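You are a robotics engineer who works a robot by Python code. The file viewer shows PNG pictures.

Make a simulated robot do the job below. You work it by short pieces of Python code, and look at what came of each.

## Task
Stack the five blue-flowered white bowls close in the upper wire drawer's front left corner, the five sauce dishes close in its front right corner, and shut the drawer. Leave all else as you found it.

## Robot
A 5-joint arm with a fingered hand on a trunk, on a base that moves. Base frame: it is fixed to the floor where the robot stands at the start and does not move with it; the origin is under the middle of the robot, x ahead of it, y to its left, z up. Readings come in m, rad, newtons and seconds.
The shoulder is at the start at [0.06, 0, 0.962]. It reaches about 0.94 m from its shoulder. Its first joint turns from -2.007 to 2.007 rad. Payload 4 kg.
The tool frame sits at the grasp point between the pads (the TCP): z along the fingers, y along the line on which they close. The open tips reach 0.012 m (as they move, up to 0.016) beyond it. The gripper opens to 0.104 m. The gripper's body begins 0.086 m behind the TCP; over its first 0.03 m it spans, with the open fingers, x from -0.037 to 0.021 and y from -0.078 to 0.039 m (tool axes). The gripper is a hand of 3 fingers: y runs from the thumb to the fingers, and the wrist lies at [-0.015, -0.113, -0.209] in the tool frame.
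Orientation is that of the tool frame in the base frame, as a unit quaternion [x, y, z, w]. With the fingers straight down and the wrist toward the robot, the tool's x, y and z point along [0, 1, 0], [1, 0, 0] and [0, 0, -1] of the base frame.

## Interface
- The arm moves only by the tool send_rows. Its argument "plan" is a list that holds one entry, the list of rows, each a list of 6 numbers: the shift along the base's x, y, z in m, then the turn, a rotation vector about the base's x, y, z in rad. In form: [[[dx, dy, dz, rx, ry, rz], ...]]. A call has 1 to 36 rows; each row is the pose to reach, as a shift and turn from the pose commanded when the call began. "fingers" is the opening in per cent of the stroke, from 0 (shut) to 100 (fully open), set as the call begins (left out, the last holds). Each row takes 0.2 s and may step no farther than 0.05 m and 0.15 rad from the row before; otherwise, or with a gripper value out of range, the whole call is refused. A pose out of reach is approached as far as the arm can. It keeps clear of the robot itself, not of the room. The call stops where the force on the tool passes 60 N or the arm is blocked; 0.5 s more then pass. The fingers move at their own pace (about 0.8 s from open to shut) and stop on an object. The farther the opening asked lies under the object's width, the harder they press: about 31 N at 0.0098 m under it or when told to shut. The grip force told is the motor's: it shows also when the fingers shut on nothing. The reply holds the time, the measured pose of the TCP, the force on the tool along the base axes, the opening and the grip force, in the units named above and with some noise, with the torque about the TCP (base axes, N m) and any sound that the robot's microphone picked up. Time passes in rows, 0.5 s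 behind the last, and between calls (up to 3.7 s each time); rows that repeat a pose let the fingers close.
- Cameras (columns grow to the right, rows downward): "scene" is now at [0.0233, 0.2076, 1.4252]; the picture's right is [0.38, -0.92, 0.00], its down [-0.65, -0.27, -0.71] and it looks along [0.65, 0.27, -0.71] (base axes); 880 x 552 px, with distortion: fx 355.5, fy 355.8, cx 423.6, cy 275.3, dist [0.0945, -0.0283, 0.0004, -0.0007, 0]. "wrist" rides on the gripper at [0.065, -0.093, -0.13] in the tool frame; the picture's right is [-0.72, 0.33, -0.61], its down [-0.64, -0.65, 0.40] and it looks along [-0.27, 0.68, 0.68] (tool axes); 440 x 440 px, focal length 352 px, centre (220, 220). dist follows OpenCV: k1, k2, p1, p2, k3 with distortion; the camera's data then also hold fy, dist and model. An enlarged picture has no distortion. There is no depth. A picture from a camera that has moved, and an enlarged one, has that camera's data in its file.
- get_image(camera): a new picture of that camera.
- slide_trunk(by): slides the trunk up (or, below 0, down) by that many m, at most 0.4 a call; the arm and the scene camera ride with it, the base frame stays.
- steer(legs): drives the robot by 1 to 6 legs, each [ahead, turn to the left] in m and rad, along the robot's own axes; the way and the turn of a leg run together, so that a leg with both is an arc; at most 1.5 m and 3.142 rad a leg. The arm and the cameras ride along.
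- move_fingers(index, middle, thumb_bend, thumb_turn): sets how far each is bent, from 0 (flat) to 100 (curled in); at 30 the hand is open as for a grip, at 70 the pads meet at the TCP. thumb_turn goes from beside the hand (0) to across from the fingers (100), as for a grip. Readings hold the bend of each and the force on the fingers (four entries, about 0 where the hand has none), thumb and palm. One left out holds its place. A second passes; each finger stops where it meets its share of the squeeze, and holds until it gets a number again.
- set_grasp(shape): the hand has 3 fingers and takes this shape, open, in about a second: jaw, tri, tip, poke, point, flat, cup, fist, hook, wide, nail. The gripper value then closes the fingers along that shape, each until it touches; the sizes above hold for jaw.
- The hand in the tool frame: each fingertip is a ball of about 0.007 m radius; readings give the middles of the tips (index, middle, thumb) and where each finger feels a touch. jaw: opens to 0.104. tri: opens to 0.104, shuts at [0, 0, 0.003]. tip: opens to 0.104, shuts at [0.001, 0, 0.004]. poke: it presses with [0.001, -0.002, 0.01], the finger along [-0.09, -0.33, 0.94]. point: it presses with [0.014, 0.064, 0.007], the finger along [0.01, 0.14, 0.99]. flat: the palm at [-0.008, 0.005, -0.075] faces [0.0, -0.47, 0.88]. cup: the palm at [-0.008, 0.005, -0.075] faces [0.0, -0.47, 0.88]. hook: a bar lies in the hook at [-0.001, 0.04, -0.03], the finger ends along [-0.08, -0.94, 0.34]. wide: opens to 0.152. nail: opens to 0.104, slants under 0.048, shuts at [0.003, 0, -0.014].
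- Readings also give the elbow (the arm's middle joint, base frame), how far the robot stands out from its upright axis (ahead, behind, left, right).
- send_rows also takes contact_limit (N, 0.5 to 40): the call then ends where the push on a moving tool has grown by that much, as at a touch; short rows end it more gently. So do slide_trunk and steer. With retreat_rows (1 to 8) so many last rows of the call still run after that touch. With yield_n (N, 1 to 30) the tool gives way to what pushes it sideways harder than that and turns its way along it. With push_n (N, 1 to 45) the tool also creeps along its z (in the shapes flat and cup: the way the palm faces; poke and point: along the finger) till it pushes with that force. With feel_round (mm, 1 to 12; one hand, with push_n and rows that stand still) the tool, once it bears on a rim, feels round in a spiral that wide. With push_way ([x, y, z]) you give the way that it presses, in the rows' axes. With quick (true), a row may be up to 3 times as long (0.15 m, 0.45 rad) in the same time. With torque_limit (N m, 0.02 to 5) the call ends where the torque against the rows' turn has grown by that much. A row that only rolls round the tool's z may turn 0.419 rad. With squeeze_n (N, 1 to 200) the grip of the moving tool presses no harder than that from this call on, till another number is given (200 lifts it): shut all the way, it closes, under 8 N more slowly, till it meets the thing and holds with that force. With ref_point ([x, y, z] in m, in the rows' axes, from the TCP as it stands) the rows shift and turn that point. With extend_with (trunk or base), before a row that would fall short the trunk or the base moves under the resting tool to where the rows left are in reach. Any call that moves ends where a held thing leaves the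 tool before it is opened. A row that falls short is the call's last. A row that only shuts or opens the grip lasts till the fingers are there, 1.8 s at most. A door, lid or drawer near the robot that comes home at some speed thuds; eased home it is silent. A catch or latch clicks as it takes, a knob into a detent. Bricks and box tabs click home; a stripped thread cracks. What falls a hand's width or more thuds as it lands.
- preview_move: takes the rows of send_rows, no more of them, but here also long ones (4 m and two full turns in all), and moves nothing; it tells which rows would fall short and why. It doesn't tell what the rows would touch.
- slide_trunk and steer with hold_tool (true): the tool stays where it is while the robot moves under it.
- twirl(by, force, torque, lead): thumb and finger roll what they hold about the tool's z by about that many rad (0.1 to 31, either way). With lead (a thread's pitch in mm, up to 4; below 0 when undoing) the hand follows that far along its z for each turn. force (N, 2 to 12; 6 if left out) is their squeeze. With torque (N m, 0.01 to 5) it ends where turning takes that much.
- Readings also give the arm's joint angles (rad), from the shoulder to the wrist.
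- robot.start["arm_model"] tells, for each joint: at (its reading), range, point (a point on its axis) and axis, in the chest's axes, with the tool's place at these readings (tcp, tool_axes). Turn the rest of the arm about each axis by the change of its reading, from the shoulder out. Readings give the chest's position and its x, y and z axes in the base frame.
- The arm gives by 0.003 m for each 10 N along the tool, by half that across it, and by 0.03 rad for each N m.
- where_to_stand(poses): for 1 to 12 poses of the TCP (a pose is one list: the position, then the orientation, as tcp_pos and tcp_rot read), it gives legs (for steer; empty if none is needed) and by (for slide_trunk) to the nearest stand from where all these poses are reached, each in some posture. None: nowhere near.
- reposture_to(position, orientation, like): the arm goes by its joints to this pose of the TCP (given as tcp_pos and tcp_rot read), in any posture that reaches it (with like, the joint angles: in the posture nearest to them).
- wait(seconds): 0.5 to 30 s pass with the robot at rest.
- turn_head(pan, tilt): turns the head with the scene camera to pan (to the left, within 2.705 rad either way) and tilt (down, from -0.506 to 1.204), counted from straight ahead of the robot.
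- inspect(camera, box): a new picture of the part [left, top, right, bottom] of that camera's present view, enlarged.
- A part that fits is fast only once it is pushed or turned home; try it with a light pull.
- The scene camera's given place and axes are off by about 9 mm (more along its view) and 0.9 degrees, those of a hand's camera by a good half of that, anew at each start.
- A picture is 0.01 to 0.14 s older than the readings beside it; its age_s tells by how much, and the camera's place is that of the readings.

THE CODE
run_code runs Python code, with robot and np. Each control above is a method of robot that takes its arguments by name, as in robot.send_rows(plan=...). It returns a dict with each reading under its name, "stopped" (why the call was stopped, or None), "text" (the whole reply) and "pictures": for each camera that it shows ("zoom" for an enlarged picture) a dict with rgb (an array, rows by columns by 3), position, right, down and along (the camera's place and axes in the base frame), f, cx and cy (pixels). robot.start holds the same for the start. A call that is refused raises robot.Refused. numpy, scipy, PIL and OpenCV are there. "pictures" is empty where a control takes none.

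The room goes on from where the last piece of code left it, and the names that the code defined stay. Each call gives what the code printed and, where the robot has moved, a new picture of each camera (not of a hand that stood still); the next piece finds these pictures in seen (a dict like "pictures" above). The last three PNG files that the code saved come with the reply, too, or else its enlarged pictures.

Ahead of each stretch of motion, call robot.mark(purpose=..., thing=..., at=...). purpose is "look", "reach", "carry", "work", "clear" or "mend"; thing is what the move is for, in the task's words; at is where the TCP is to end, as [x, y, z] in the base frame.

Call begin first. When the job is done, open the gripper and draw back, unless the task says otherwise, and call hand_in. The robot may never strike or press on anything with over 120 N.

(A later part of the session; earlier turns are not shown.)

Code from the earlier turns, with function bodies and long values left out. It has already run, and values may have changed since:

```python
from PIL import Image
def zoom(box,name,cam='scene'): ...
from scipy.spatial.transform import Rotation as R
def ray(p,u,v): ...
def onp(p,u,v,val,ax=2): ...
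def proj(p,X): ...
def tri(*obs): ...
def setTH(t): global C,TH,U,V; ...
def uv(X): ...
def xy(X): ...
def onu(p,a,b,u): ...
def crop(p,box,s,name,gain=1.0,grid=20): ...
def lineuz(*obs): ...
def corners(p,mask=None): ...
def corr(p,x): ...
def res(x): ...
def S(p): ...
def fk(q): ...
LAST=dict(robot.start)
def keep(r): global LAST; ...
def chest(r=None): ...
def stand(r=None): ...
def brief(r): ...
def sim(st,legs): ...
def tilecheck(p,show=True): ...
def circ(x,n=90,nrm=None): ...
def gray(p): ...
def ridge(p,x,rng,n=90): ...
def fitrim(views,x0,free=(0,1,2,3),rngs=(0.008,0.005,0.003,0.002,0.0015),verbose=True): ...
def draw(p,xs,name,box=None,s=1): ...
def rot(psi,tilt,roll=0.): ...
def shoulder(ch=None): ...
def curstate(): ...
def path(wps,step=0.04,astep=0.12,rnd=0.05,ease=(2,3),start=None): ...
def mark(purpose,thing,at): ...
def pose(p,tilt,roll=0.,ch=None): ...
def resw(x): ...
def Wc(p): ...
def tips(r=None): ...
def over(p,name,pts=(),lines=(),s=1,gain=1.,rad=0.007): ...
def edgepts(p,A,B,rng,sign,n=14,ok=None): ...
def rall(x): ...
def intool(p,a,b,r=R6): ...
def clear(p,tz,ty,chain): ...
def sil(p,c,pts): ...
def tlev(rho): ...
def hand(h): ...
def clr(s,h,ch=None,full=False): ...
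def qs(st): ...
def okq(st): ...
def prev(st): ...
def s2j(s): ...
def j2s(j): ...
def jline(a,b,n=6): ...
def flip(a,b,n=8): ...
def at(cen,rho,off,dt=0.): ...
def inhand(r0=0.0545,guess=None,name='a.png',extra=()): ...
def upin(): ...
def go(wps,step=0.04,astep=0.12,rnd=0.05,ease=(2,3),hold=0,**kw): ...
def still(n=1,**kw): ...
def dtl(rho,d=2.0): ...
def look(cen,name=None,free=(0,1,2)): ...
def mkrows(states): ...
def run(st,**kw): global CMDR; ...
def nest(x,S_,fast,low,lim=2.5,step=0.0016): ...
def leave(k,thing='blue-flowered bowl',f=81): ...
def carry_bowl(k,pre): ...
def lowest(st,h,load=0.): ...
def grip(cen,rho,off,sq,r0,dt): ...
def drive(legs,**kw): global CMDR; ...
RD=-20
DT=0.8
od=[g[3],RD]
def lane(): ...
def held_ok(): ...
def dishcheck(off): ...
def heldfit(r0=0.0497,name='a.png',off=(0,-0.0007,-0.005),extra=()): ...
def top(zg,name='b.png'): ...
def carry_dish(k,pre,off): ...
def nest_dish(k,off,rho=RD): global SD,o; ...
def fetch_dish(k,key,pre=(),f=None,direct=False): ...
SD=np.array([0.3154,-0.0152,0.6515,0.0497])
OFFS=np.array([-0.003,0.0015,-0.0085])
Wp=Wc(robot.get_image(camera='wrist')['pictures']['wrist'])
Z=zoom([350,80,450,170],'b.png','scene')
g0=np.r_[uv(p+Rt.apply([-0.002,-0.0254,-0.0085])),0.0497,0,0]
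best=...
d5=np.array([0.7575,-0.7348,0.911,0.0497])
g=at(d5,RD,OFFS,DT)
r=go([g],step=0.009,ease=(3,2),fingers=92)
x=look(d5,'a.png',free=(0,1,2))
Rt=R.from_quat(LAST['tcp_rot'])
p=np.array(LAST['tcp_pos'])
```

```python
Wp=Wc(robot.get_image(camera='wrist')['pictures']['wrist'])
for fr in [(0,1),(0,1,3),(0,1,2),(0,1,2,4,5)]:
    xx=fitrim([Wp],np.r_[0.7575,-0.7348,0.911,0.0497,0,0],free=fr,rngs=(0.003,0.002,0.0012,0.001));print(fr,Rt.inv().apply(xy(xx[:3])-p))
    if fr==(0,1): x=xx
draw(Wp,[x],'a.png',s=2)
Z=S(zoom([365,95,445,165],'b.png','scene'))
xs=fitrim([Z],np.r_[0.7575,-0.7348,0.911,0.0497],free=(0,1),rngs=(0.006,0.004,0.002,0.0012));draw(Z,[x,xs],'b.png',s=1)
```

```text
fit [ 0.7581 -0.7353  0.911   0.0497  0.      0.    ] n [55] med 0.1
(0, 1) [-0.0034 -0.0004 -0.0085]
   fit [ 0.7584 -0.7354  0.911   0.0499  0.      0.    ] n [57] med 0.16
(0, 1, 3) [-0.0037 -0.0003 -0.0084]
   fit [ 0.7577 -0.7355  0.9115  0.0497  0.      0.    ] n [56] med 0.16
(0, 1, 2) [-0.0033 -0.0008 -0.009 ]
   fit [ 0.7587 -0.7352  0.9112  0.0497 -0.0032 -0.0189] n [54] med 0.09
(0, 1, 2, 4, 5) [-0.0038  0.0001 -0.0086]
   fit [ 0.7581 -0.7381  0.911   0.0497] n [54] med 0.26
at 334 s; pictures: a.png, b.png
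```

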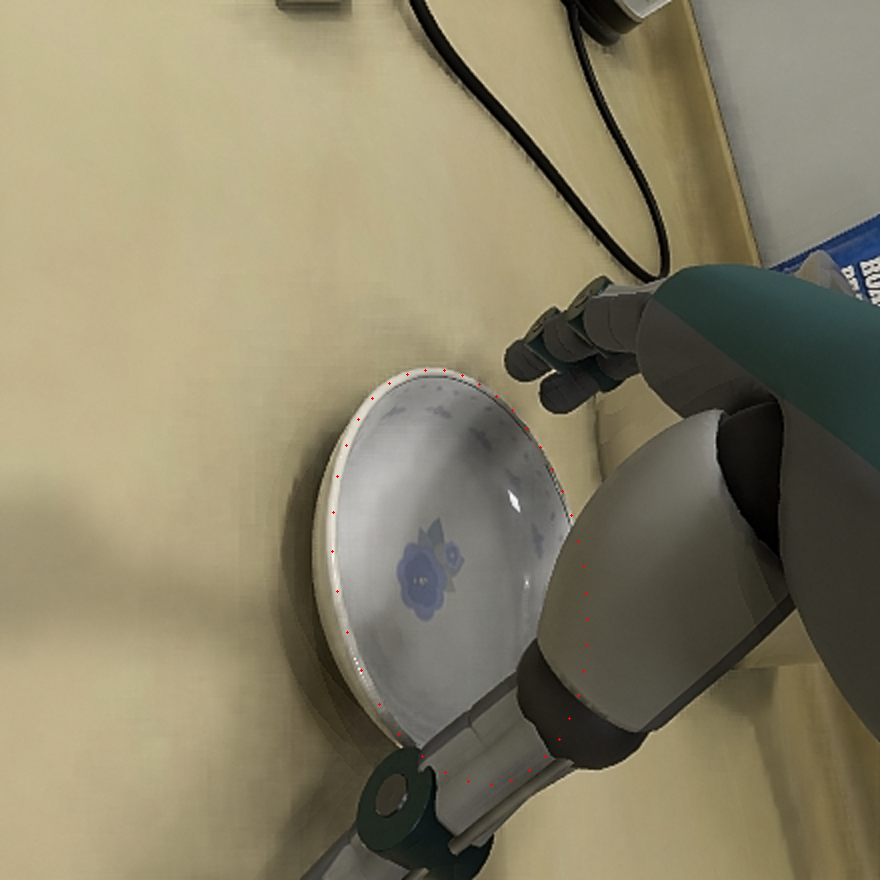

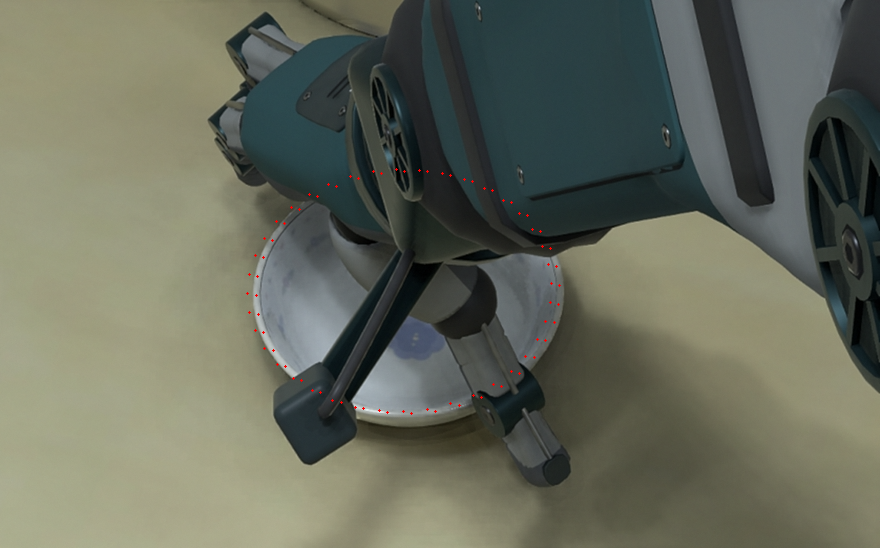

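```python
r=still(3,fingers=50,squeeze_n=10);print(r['fingertips'])
G,x,Wp=inhand(0.0497,guess=([-0.0034,-0.0004,-0.0085],upin()))
```

```text
t 336.2 stop None | tcp uvz [ 0.7561 -0.7345  0.9022] tilt 12.7 F [-0.1  0.3  3.4] T [-0.07  0.12 -0.03] w 0.0968 g 9.7 ff [6.5, 5.9, 0.1, 0.0, 11.4, 0.1] q [-0.62, 1.129, 0.0, 1.265, 0.0, 0.056, -0.347] stand [ 0.1245 -1.1597  1.2317  0.8919]
   >> mean force: [-0.18, -0.25, 0.65]
   >> touch: [[0.0058, 0.0466, -0.011], [-0.0109, 0.0437, 0.0019], [0.0006, -0.0523, -0.0093]]
   >> joints allow a turn about the tool's z of: [0.0, 0.0]
[[0.0059, 0.0578, 0.0043], [-0.0106, 0.0493, 0.0041], [-0.0009, -0.0606, 0.0001]]
   fit [ 0.7545 -0.7377  0.9118  0.0497 -0.0026 -0.0156] n [58] med 0.11
   in hand: centre [-0.0028 -0.0034 -0.0092] normal [-0.2061  0.0062 -0.9785] tilt in room 0.9 deg [-0.1 -0.9]
at 336 s; pictures: scene, wrist, a.png
```

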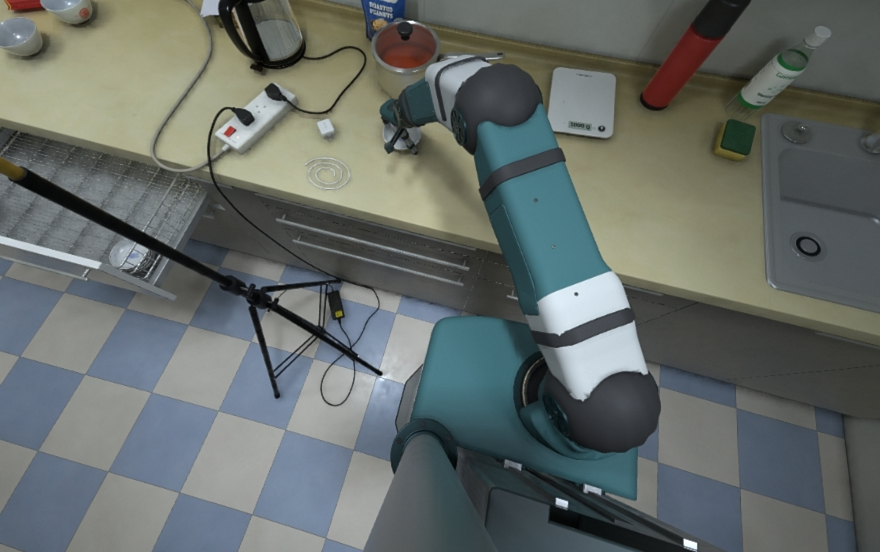

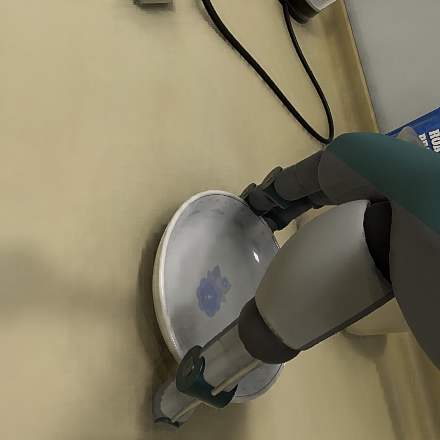

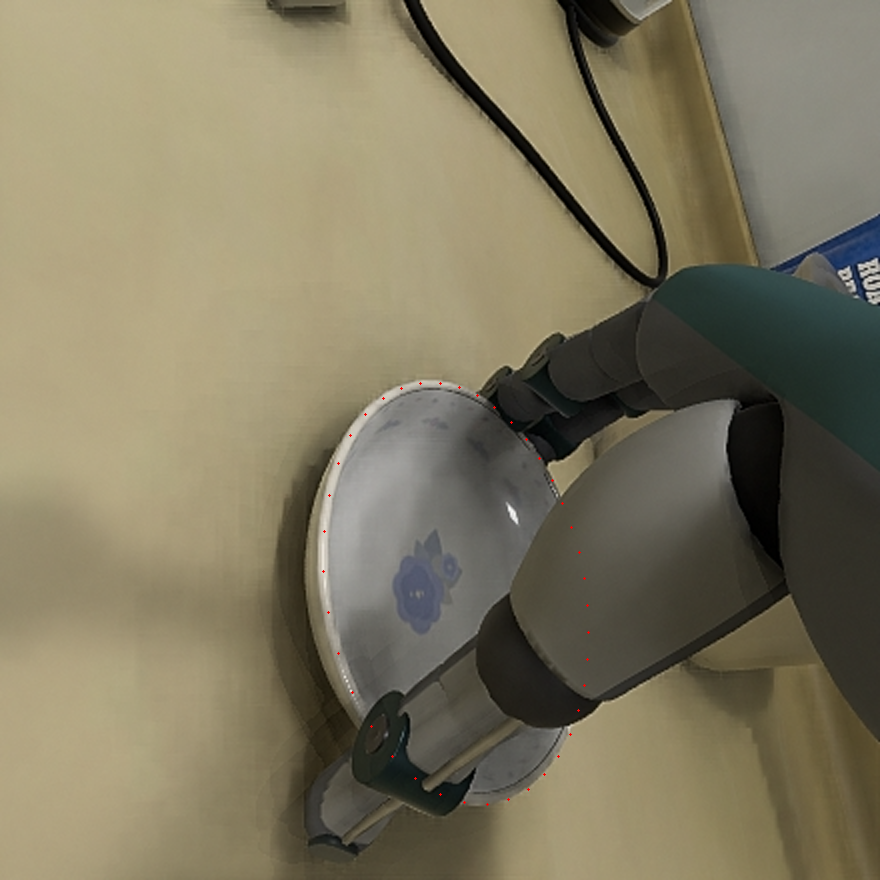

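```python
assert held_ok()
s0=curstate();s0[3:]=od
tgt=at([SD[0],SD[1],SD[2]+0.0085],RD,[-0.003,-0.002,-0.008],DT)
mark('carry','sauce dish 5',tgt)
st=path([s0+[-0.002,-0.002,0.055,0,0],[0.68,-0.90,0.99,*od],[0.62,-1.12,1.0,*od]],step=0.04,rnd=0.045,ease=(4,3))
print(len(st),lowest(st,0.058,0.025))
r=run(st);print(r['fingertips'])
x=heldfit(off=(-0.0028,-0.0034,-0.008))
```

```text
15 [0.885 0.901 0.923 0.938 0.945 0.952 0.959 0.964 0.967 0.969 0.971 0.972 0.974 0.974 0.975]
t 339.8 stop None | tcp uvz [ 0.6201 -1.1197  0.9985] tilt 12.7 F [-0.1 -0.7 -1.3] T [ 0.02 -0.01  0.01] w 0.0978 g 9.8 ff [5.9, 5.0, 0.0, 0.0, 9.3, 0.0] q [-0.068, 0.403, 0.0, 2.412, 0.0, -0.363, -0.353] stand [ 0.1249 -1.1597  1.2316  0.8865]
   >> touch: [[0.0063, 0.0459, -0.0063], [-0.0103, 0.0431, 0.0016], [-0.0001, -0.0532, -0.0038]]
   >> joints allow a turn about the tool's z of: [0.0, 0.0]
   err [ 0.0001  0.0003 -0.0015] rot [-0.15  0.03  0.2 ]
[[0.0058, 0.0548, 0.0043], [-0.0108, 0.0483, 0.0041], [-0.0009, -0.0606, 0.0001]]
   score 45 rim [ 0.6213 -1.1248  1.0015] in hand [-0.0057 -0.0007 -0.0018] [-0.0478 -0.0406 -0.998 ] tilt 10.4 [-8.2 -6.4]
at 340 s; pictures: scene, wrist, a.png
```

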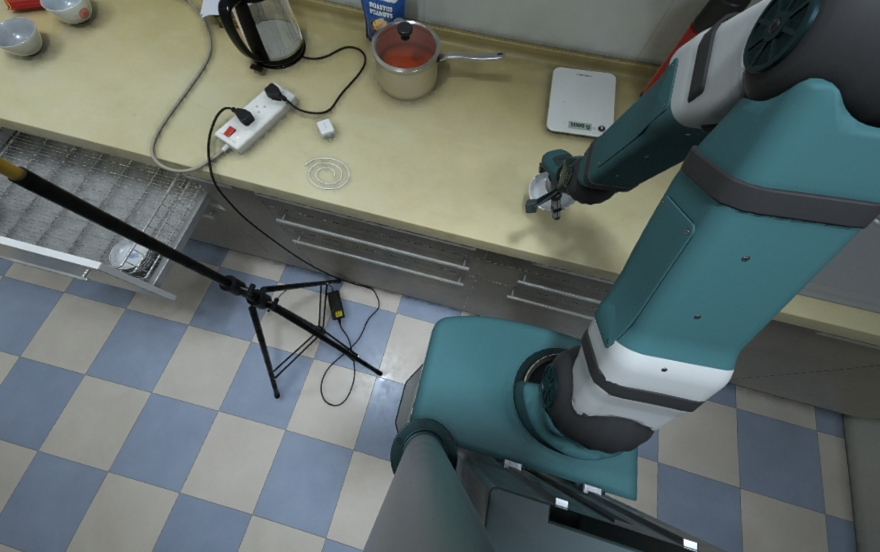

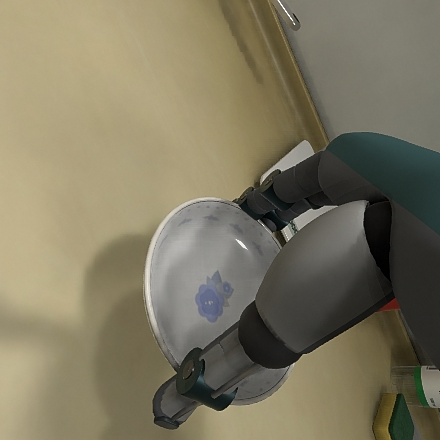

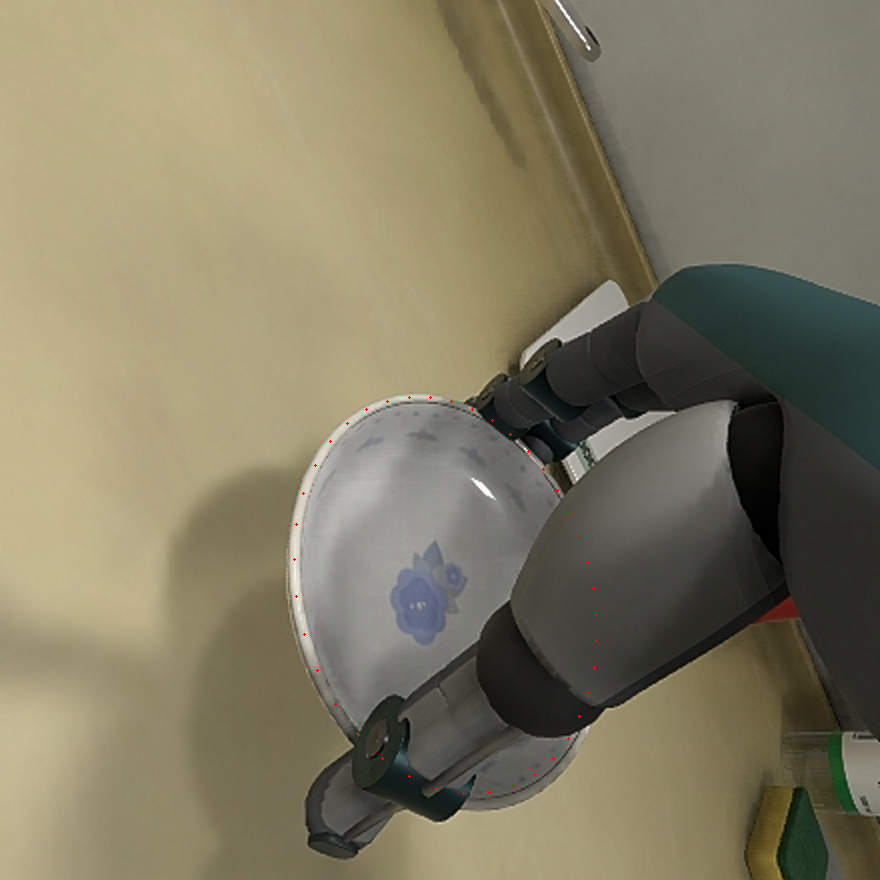

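```python
W0=Wc(robot.get_image(camera='wrist')['pictures']['wrist'])
r=brief(robot.wait(seconds=1.5));print(r['fingertips'])
x=heldfit(off=(-0.004,-0.002,-0.003))
W1=Wc(robot.get_image(camera='wrist')['pictures']['wrist'])
import cv2
a=W0['rgb'][170:420,130:320].astype(float).mean(2);b=W1['rgb'][170:420,130:320].astype(float).mean(2)
print(cv2.phaseCorrelate(a[90:170,40:120],b[90:170,40:120]))
Image.fromarray(np.stack([a,b,b],2).astype(np.uint8)).resize((570,750)).save('b.png')
```

```text
t 341.3 stop None | tcp uvz [ 0.6205 -1.1193  0.9985] tilt 12.7 F [ 0.  -0.2 -1. ] T [ 0.   -0.02  0.02] w 0.0924 g 9.8 ff [4.5, 5.3, 0.0, 0.1, 8.8, 0.0] q [-0.07, 0.403, 0.0, 2.412, 0.0, -0.363, -0.353] stand [ 0.1249 -1.1597  1.2316  0.8865]
   >> mean force: [0.07, 0.12, -0.72]
   >> touch: [[0.0054, 0.046, -0.007], [-0.0112, 0.0447, 0.0036], [0.0005, -0.0526, -0.0052]]
[[0.0058, 0.0548, 0.0043], [-0.0115, 0.0478, 0.0048], [0.0005, -0.06, 0.0018]]
   score 45 rim [ 0.6227 -1.1242  1.0018] in hand [-0.0059  0.0003 -0.0021] [-0.0559 -0.0345 -0.9978] tilt 9.9 [-7.9 -5.9]
((-0.7674233327260893, 3.1422999255922264), 0.3190630762843039)
at 341 s; pictures: scene, wrist, a.png, b.png
```

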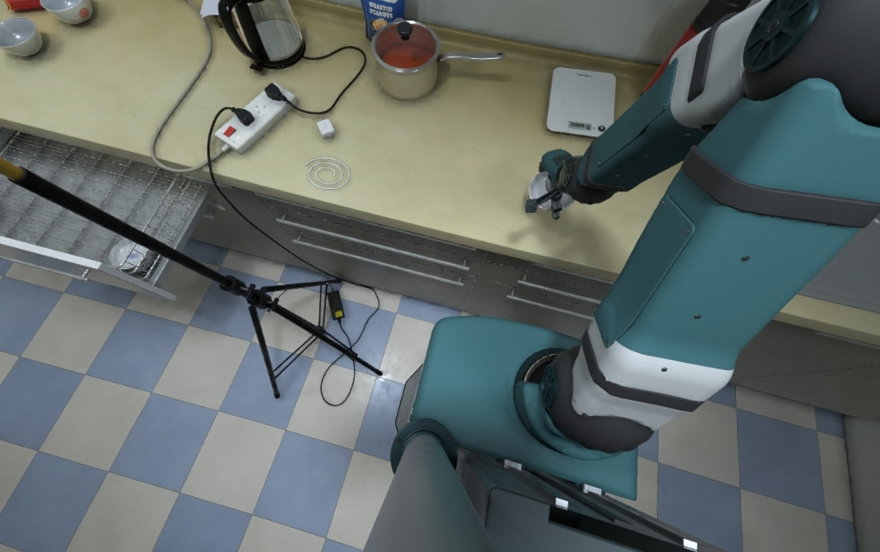

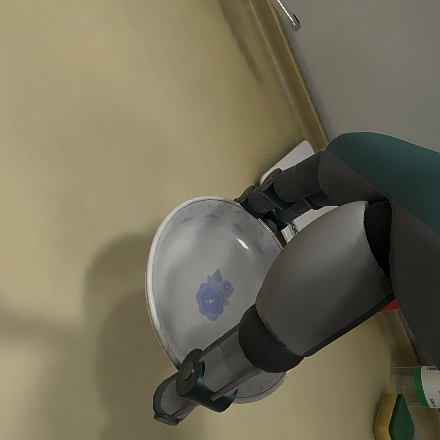

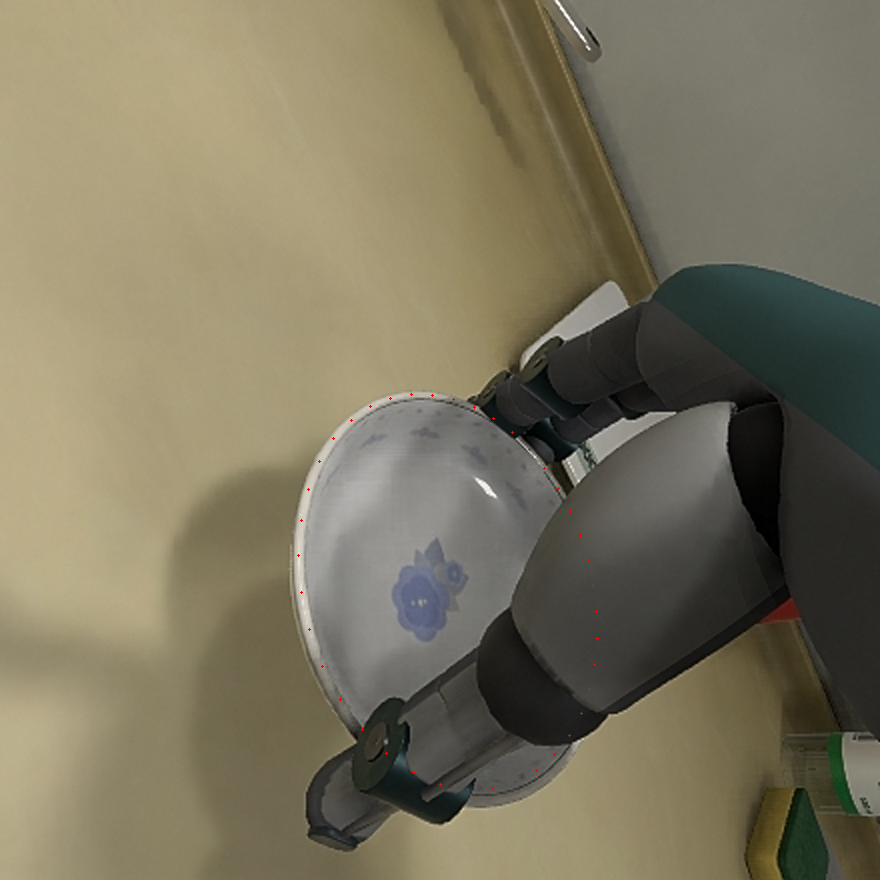

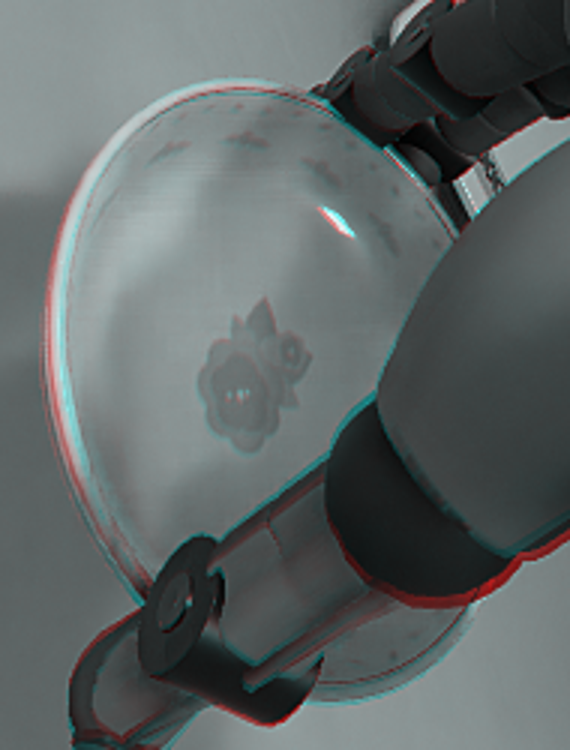

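```python
assert held_ok()
st=stand();L=(st[0]+0.40)/np.cos(np.radians(st[3]));print(L)
r=drive([[-L,0]]);print(r['fingertips'])
x=heldfit(off=(-0.005,-0.001,-0.003))
W2=Wc(robot.get_image(camera='wrist')['pictures']['wrist'])
def cmp(Wa,Wb,name='b.png'):
    a=Wa['rgb'][170:420,130:320].astype(float).mean(2);b=Wb['rgb'][170:420,130:320].astype(float).mean(2)
    ta=(Wa['rgb'][272:325,190:240,2].astype(np.float32)-Wa['rgb'][272:325,190:240,0]);tb=(Wb['rgb'][252:345,170:260,2].astype(np.float32)-Wb['rgb'][252:345,170:260,0])
    ta=cv2.resize(ta,None,fx=4,fy=4,interpolation=cv2.INTER_CUBIC);tb=cv2.resize(tb,None,fx=4,fy=4,interpolation=cv2.INTER_CUBIC)
    m=cv2.matchTemplate(tb,ta,cv2.TM_CCOEFF_NORMED);i=np.unravel_index(m.argmax(),m.shape);print('flower shift px (right,down)',i[1]/4-20,i[0]/4-20,m.max().round(2))
    b=b*a.mean()/b.mean()
    Image.fromarray(np.stack([a,b,b],2).clip(0,255).astype(np.uint8)).resize((570,750)).save(name)
cmp(W0,W1);cmp(W1,W2)
```

```text
0.5249177243238615
[[-0.4    -1.1678  0.8865]]
t 344.4 stop None | tcp uvz [ 0.099  -1.129   0.9993] tilt 12.7 F [ 0.6 -0.7 -1.1] T [-0.01  0.03  0.  ] w 0.0924 g 10.3 ff [4.4, 5.2, 0.0, 0.0, 8.9, 0.0] q [-0.068, 0.403, 0.0, 2.412, 0.0, -0.365, -0.353] stand [-0.3956 -1.1662  1.2314  0.8013]
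   >> touch: [[0.0061, 0.0462, -0.0074], [-0.011, 0.0439, 0.0032], [0.0004, -0.053, -0.0051]]
[[0.0058, 0.0548, 0.0043], [-0.0115, 0.0478, 0.0048], [0.0005, -0.06, 0.0018]]
   score 42 rim [ 0.101  -1.1354  1.003 ] in hand [-0.0073 -0.0004 -0.0021] [ 0.016  -0.0548 -0.9984] tilt 14.1 [-11.3  -8.4]
flower shift px (right,down) 0.5 -1.5 1.0
flower shift px (right,down) 0.25 0.0 1.0
at 344 s; pictures: scene, wrist, a.png, b.png
```

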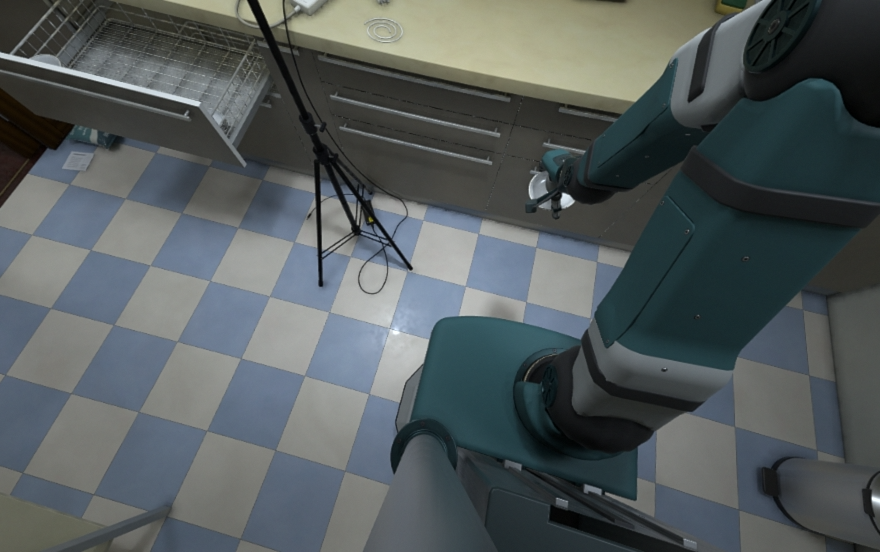

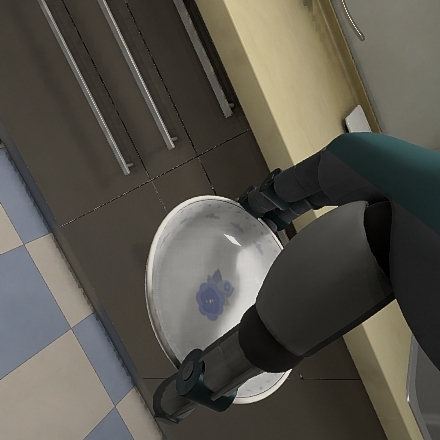

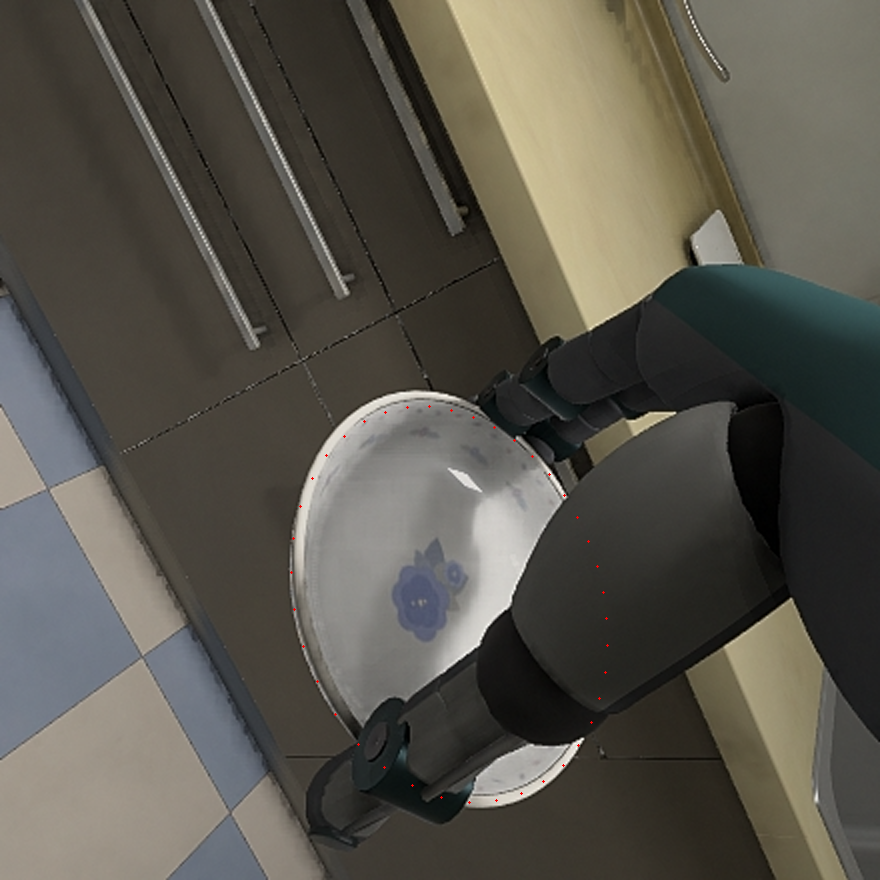

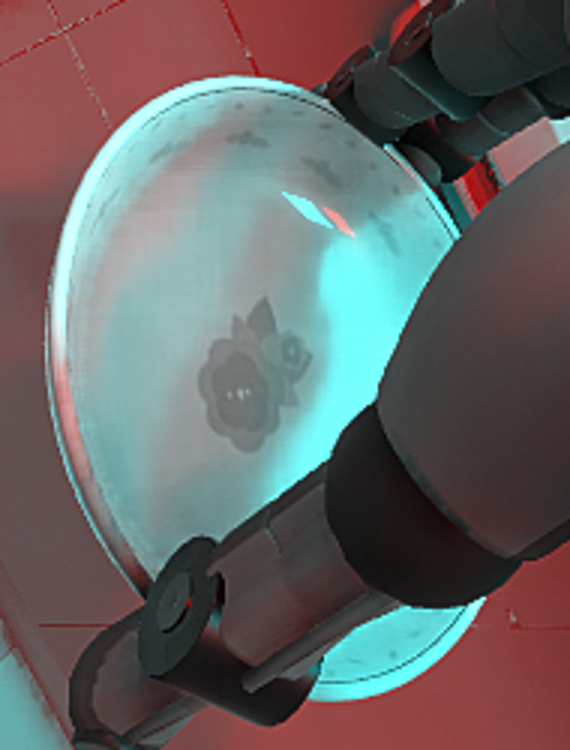

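```python
assert held_ok()
st=stand();print(st)
legs=[[0,np.radians(90-st[3])],[0.268-0.4-st[1],0],[0.4*np.pi/2,-np.pi/2],[0.195,0]]
print(sim(st,legs))
r=drive(legs);print(r['fingertips']);print(r['text'])
W3=Wc(robot.get_image(camera='wrist')['pictures']['wrist']);cmp(W1,W3)
```

```text
[-0.3956 -1.1662  1.2314  0.8013]
[[-0.3956 -1.1662 90.    ]
 [-0.3956 -0.132  90.    ]
 [ 0.0044  0.268   0.    ]
 [ 0.1994  0.268   0.    ]]
[[-0.3956 -1.1662 90.    ]
 [-0.3956 -0.132  90.    ]
 [ 0.0044  0.268   0.    ]
 [ 0.1994  0.268   0.    ]]
t 358.9 stop None | tcp uvz [0.6869 0.322  1.0007] tilt 12.8 F [-0.6 -0.3 -0.6] T [ 0.04 -0.    0.01] w 0.0963 g 10.2 ff [3.3, 4.8, 0.0, 0.0, 6.9, 0.0] q [-0.07, 0.403, 0.0, 2.412, 0.0, -0.363, -0.353] stand [0.1926 0.2756 1.2316 1.4772]
   >> touch: [[0.0047, 0.0472, -0.0072], [-0.0107, 0.0448, 0.0032], [-0.0004, -0.0517, -0.0039]]
   >> cut short: leg 3
[[0.0058, 0.0548, 0.0043], [-0.0115, 0.0478, 0.0048], [-0.0003, -0.0605, 0.0019]]
clock: 358.9
tcp_pos: [0.5604, 0.5113, 1.0007]
tcp_rot: [0.43, 0.896, -0.042, 0.103]
force: [-0.5, -0.5, -0.6]
torque: [0.04, 0.01, 0.01]
width: 0.0963
grip_force: 10.2
shape: wide
bend: [32.0, 38.0, 26.0, 98.0]
finger forces: [3.3, 4.8, 0.0, 0.0, 6.9, 0.0]
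fingertips: [[0.0058, 0.0548, 0.0043], [-0.0115, 0.0478, 0.0048], [-0.0003, -0.0605, 0.0019]]
touch: [[0.0047, 0.0472, -0.0072], [-0.0107, 0.0448, 0.0032], [-0.0004, -0.0517, -0.0039]]
joint angles: [-0.07, 0.403, 0.0, 2.412, 0.0, -0.363, -0.353]
elbow: [0.3096, 0.4054, 1.5268]
trunk travel left (down, up): [-0.745, 0.245]
robot x, y, heading: [0.1036, 0.3221, 0.327]
stands out: [0.567, 0.286, 0.326, 0.326]
chest position: [0.1021, 0.3203, 1.2316]
chest axes: [[0.947, 0.3213, 0.0002], [-0.3213, 0.947, -0.0001], [-0.0003, 0.0, 1.0]]
head pan, tilt: [0.25, 1.199]
cut short: leg 3
flower shift px (right,down) -0.25 -0.5 0.99
at 359 s; pictures: scene, wrist, b.png
```

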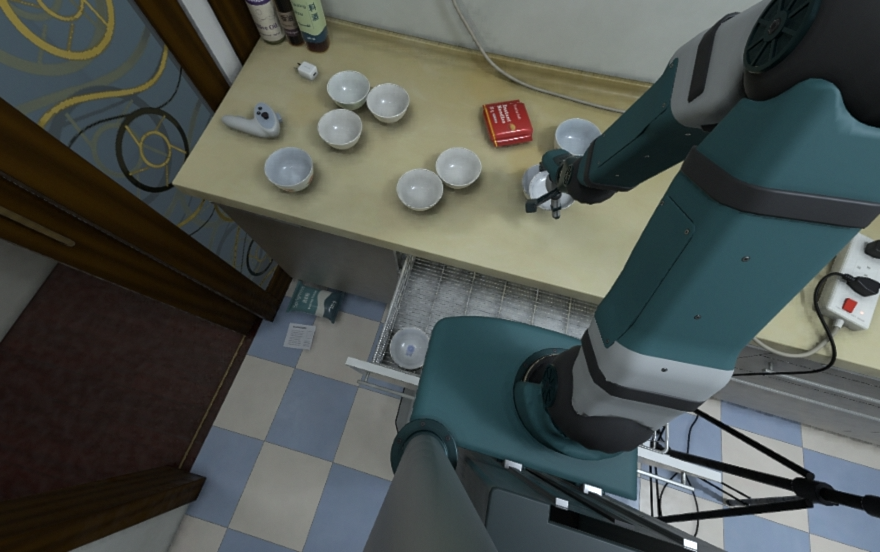

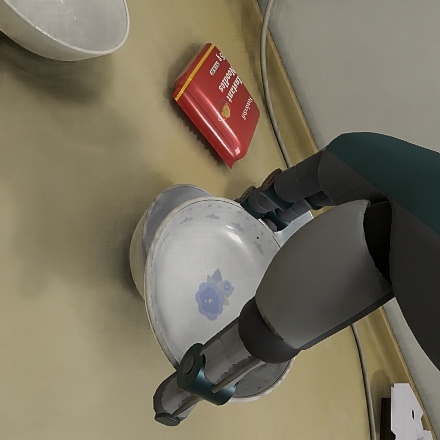

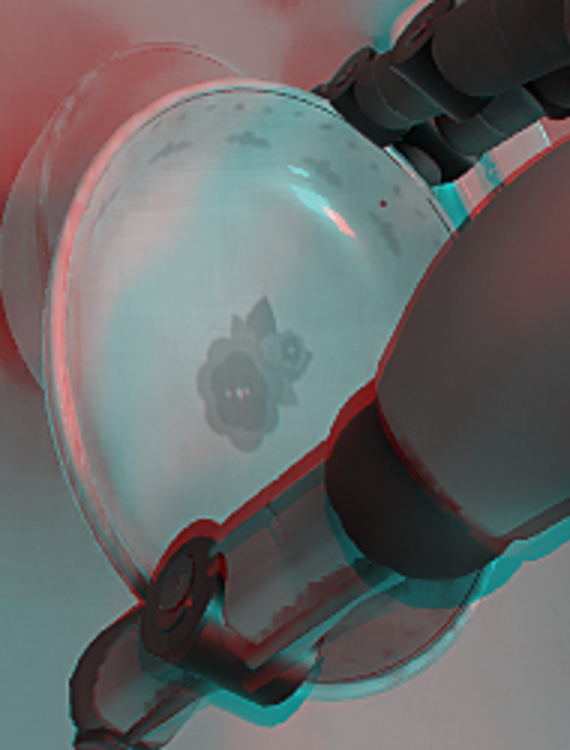

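```python
x=heldfit(off=(-0.005,-0.001,-0.003))
print(lane())
nt=np.array([-0.056,-0.035,-0.998]);off5=[-0.0057,0.0,-0.0022]
for rho in(-20,-15,-10,-5,0):
  for dt in (0.8,-1,2.5):
    t=at([SD[0],SD[1],SD[2]+0.009],rho,off5,dt);Rr=pose(xy(t[:3]),t[3],t[4])[0];n=uv(Rr.apply(nt))
    print(rho,dt,t,'tilt %.1f'%np.degrees(np.arccos(n[2]/np.linalg.norm(n))),n.round(3),okq(np.array([t])),clr(t,0.0625,full=True))
```

```text
score 49 rim [0.687  0.3165 1.0049] in hand [-0.0059 -0.0018 -0.003 ] [-0.0487 -0.0262 -0.9985] tilt 10.2 [-8.4 -5.8]
[[0.56, -0.075, 0.965, np.float64(2.5237094709076713), -20], [0.425, -0.095, 0.955, np.float64(2.5237094709076713), -20], [0.365, -0.07, 0.85, np.float64(2.5237094709076713), -20], [0.328, -0.018, 0.775, np.float64(2.5237094709076713), -20]]
-20 0.8 [  0.3199  -0.0128   0.6571   2.5237 -20.    ] tilt 9.8 [0.12  0.12  0.986] True {'panel': (0.0138, 'wrist'), 'front': (0.0255, 'tT'), 'left': (0.4632, 'cam'), 'right': (0.0067, 'mD'), 'counter': (0.1548, 'cam')}
-20 -1 [  0.3199  -0.0127   0.6572   0.7237 -20.    ] tilt 8.9 [0.127 0.09  0.988] True {'panel': (0.0158, 'mid'), 'front': (0.0255, 'tT'), 'left': (0.4672, 'cam'), 'right': (0.0062, 'mD'), 'counter': (0.1528, 'cam')}
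-20 2.5 [  0.3199  -0.0129   0.6571   4.2237 -20.    ] tilt 10.8 [0.113 0.148 0.983] True {'panel': (0.0107, 'wrist'), 'front': (0.0256, 'tT'), 'left': (0.4596, 'cam'), 'right': (0.0072, 'mD'), 'counter': (0.1568, 'cam')}
-15 0.8 [  0.3202  -0.0131   0.6574   1.7562 -15.    ] tilt 6.7 [0.077 0.088 0.993] True {'panel': (0.013, 'mid'), 'front': (0.0303, 'tT'), 'left': (0.47, 'cam'), 'right': (0.0042, 'mD'), 'counter': (0.1486, 'cam')}
-15 -1 [  0.3202  -0.013    0.6574  -0.0438 -15.    ] tilt 5.8 [0.084 0.057 0.995] True {'panel': (0.0142, 'mid'), 'front': (0.0303, 'tT'), 'left': (0.4741, 'cam'), 'right': (0.0038, 'mD'), 'counter': (0.1467, 'cam')}
-15 2.5 [  0.3202  -0.0132   0.6574   3.4562 -15.    ] tilt 7.8 [0.071 0.116 0.991] True {'panel': (0.0107, 'wrist'), 'front': (0.0303, 'tT'), 'left': (0.4662, 'cam'), 'right': (0.0047, 'mD'), 'counter': (0.1505, 'cam')}
-10 0.8 [  0.3205  -0.0134   0.6577   1.2195 -10.    ] tilt 4.1 [0.032 0.063 0.998] True {'panel': (0.0112, 'mid'), 'front': (0.0325, 'palm'), 'left': (0.4767, 'cam'), 'right': (0.0023, 'mD'), 'counter': (0.1433, 'cam')}
-10 -1 [  0.3205  -0.0133   0.6577  -0.5805 -10.    ] tilt 2.9 [0.039 0.032 0.999] True {'panel': (0.0123, 'mid'), 'front': (0.0334, 'palm'), 'left': (0.481, 'cam'), 'right': (0.0018, 'mD'), 'counter': (0.1416, 'cam')}
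-10 2.5 [  0.3205  -0.0135   0.6577   2.9195 -10.    ] tilt 5.5 [0.026 0.092 0.996] True {'panel': (0.0102, 'wrist'), 'front': (0.0317, 'palm'), 'left': (0.4727, 'cam'), 'right': (0.0027, 'mD'), 'counter': (0.1451, 'cam')}
-5 0.8 [ 0.3208 -0.0138  0.658   0.9021 -5.    ] tilt 2.8 [-0.015  0.047  0.999] True {'panel': (0.0091, 'mid'), 'front': (0.0294, 'palm'), 'left': (0.4828, 'wrist'), 'right': (0.0008, 'mD'), 'counter': (0.139, 'cam')}
-5 -1 [ 0.3208 -0.0137  0.658  -0.8979 -5.    ] tilt 1.0 [-0.009  0.016  1.   ] True {'panel': (0.0102, 'mid'), 'front': (0.0302, 'palm'), 'left': (0.4876, 'cam'), 'right': (0.0004, 'mD'), 'counter': (0.1374, 'cam')}
-5 2.5 [ 0.3208 -0.0139  0.658   2.6021 -5.    ] tilt 4.5 [-0.021  0.076  0.997] True {'panel': (0.0082, 'mid'), 'front': (0.0286, 'palm'), 'left': (0.4762, 'wrist'), 'right': (0.0013, 'mD'), 'counter': (0.1406, 'cam')}
0 0.8 [ 0.321  -0.0142  0.6583  0.7971  0.    ] tilt 4.3 [-0.064  0.038  0.997] True {'panel': (0.007, 'mid'), 'front': (0.026, 'palm'), 'left': (0.4828, 'wrist'), 'right': (-0.0, 'mD'), 'counter': (0.1356, 'cam')}
0 -1 [ 0.321  -0.0141  0.6583 -1.0029  0.    ] tilt 3.4 [-0.058  0.007  0.998] True {'panel': (0.008, 'mid'), 'front': (0.0268, 'palm'), 'left': (0.4899, 'wrist'), 'right': (-0.0005, 'mD'), 'counter': (0.1341, 'cam')}
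0 2.5 [ 0.321  -0.0143  0.6583  2.4971  0.    ] tilt 5.5 [-0.069  0.067  0.996] True {'panel': (0.0061, 'mid'), 'front': (0.0252, 'palm'), 'left': (0.4762, 'wrist'), 'right': (0.0004, 'mD'), 'counter': (0.1371, 'cam')}
at 359 s; pictures: a.png
```

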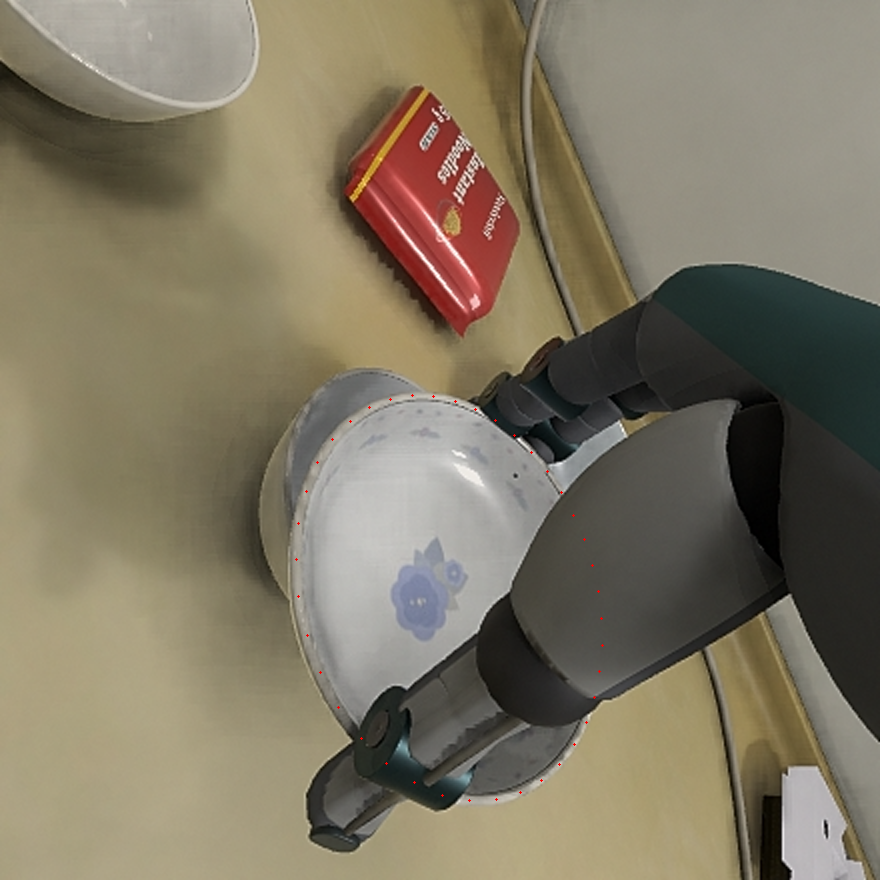

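```python
assert held_ok()
off5=[-0.0055,-0.001,-0.0028];R5=-12;DT=0.0
t=at([SD[0]+0.0005,SD[1]+0.0008,SD[2]+0.038],R5,off5,DT)
mark('carry','sauce dish 5',t-[0,0,0.03,0,0])
wp=[[0.64,0.05,0.99,*od]]+lane()+[t+[0.003,0.001,0.05,0,0],t]
st=path(wp,step=0.04,rnd=0.045,ease=(3,3));print(len(st),[clr(s,0.058) for s in st],lowest(st,0.058,0.032))
print(st);print(okq(st));print(robot.preview_move(plan=[mkrows(st)])['text'])
```

```text
25 [0.1106, 0.1098, 0.1087, 0.1072, 0.1056, 0.1041, 0.1026, 0.1007, 0.0966, 0.0906, 0.0841, 0.0781, 0.0734, 0.0704, 0.0705, 0.076, 0.0825, 0.096, 0.0778, 0.0622, 0.035, 0.0133, 0.0074, 0.007, 0.0068] [0.968 0.968 0.966 0.965 0.963 0.962 0.96  0.958 0.954 0.948 0.942 0.936 0.931 0.928 9.    9.    9.    9.    9.    9.    9.    9.    9.    9.    9.   ]
[[  0.6852   0.3123   1.0003   2.514  -20.2174]
 [  0.6819   0.293    0.9996   2.5147 -20.2014]
 [  0.6769   0.2641   0.9984   2.5158 -20.1775]
 [  0.6703   0.2255   0.9969   2.5172 -20.1455]
 [  0.6636   0.1869   0.9954   2.5186 -20.1135]
 [  0.657    0.1484   0.9939   2.5201 -20.0815]
 [  0.6503   0.1098   0.9924   2.5215 -20.0496]
 [  0.6425   0.0715   0.9904   2.5228 -20.02  ]
 [  0.6287   0.0351   0.9864   2.5236 -20.0032]
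 [  0.6091   0.0018   0.9804   2.5237 -20.    ]
 [  0.5883  -0.0308   0.9738   2.5237 -20.    ]
 [  0.5639  -0.0606   0.9676   2.5237 -20.    ]
 [  0.5298  -0.0785   0.9629   2.5237 -20.    ]
 [  0.4913  -0.0852   0.9599   2.5237 -20.    ]
 [  0.4528  -0.0904   0.9556   2.5237 -20.    ]
 [  0.4189  -0.09     0.9371   2.5237 -20.    ]
 [  0.3968  -0.0833   0.9057   2.5237 -20.    ]
 [  0.378   -0.0746   0.8725   2.5237 -20.    ]
 [  0.3605  -0.061    0.8402   2.5237 -20.    ]
 [  0.3451  -0.042    0.8096   2.5237 -20.    ]
 [  0.3316  -0.023    0.7782   2.2739 -18.957 ]
 [  0.325   -0.014    0.7446   1.1203 -14.1415]
 [  0.3228  -0.0129   0.7153   0.6153 -12.0333]
 [  0.3216  -0.0133   0.6958   0.6073 -12.    ]
 [  0.321   -0.0135   0.686    0.6073 -12.    ]]
True
every row is in reach
fingertips at the last pose, as now bent (base frame): [[0.35, 0.043, 0.681], [0.333, 0.037, 0.682], [0.274, 0.129, 0.683]]
at 359 s; pictures: scene, wrist
```

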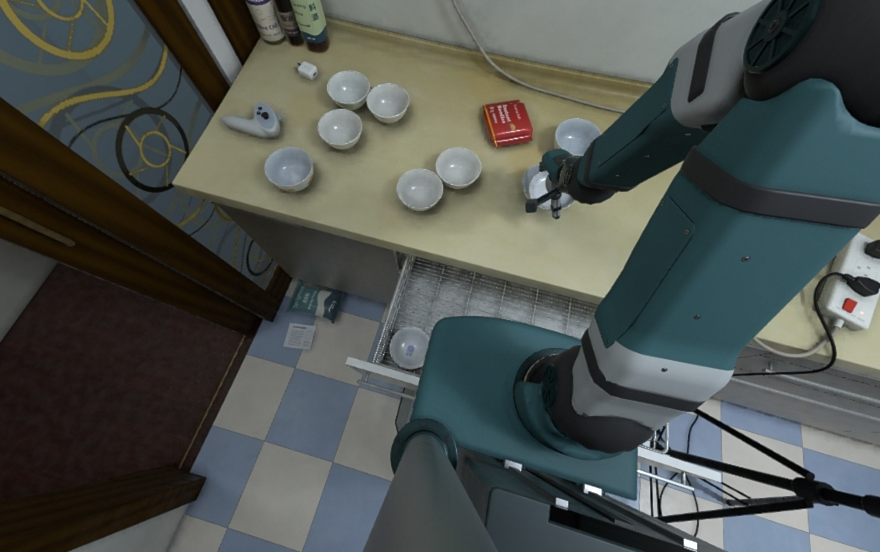

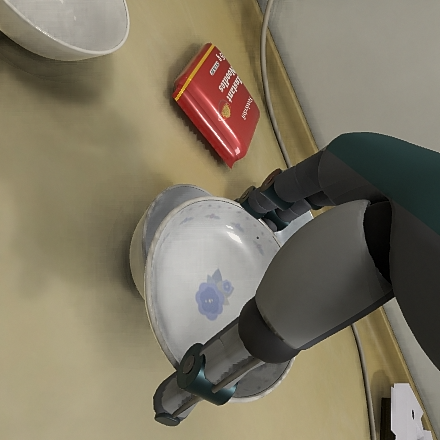

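```python
Z=S(zoom([370,315,450,380],'b.png','scene'))
xb=fitrim([Z],np.r_[0.319,0.535,0.709,0.0545],free=(0,1),rngs=(0.008,0.005,0.003,0.002));draw(Z,[xb],'b.png',s=1)
print(xb[:2]-[0.319,0.535])
assert np.abs(xb[:2]-[0.319,0.535]).max()<0.005
r=run(st);print(r['fingertips'])
x=heldfit(off=off5,extra=[np.r_[SD,0,0]])
```

```text
fit [0.3194 0.5341 0.709  0.0545] n [71] med 0.18
[ 0.0004 -0.0009]
t 364.9 stop None | tcp uvz [ 0.3216 -0.0153  0.6846] tilt 7.2 F [-0.2 -0.6 -0.4] T [0.03 0.03 0.01] w 0.0923 g 10.3 ff [3.0, 4.7, 0.1, 0.0, 6.9, 0.1] q [1.389, 1.506, 0.0, 2.189, 0.0, -1.21, -0.206] stand [0.1928 0.2754 1.2316 1.459 ]
   >> touch: [[0.0051, 0.0462, -0.0062], [-0.0115, 0.0436, 0.0034], [-0.0013, -0.0521, -0.003]]
   >> joints allow a turn about the tool's z of: [0.0, 0.0]
   err [ 0.0006 -0.0019 -0.0014] rot [ 0.   -0.11 -0.04]
[[0.0058, 0.0548, 0.0043], [-0.0115, 0.0478, 0.0048], [-0.0006, -0.0594, 0.0026]]
   score 40 rim [ 0.3126 -0.0189  0.6853] in hand [-0.0098 -0.      0.0005] [ 0.0349 -0.0913 -0.9952] tilt 10.6 [-8.3  6.6]
at 365 s; pictures: scene, wrist, b.png, a.png
```

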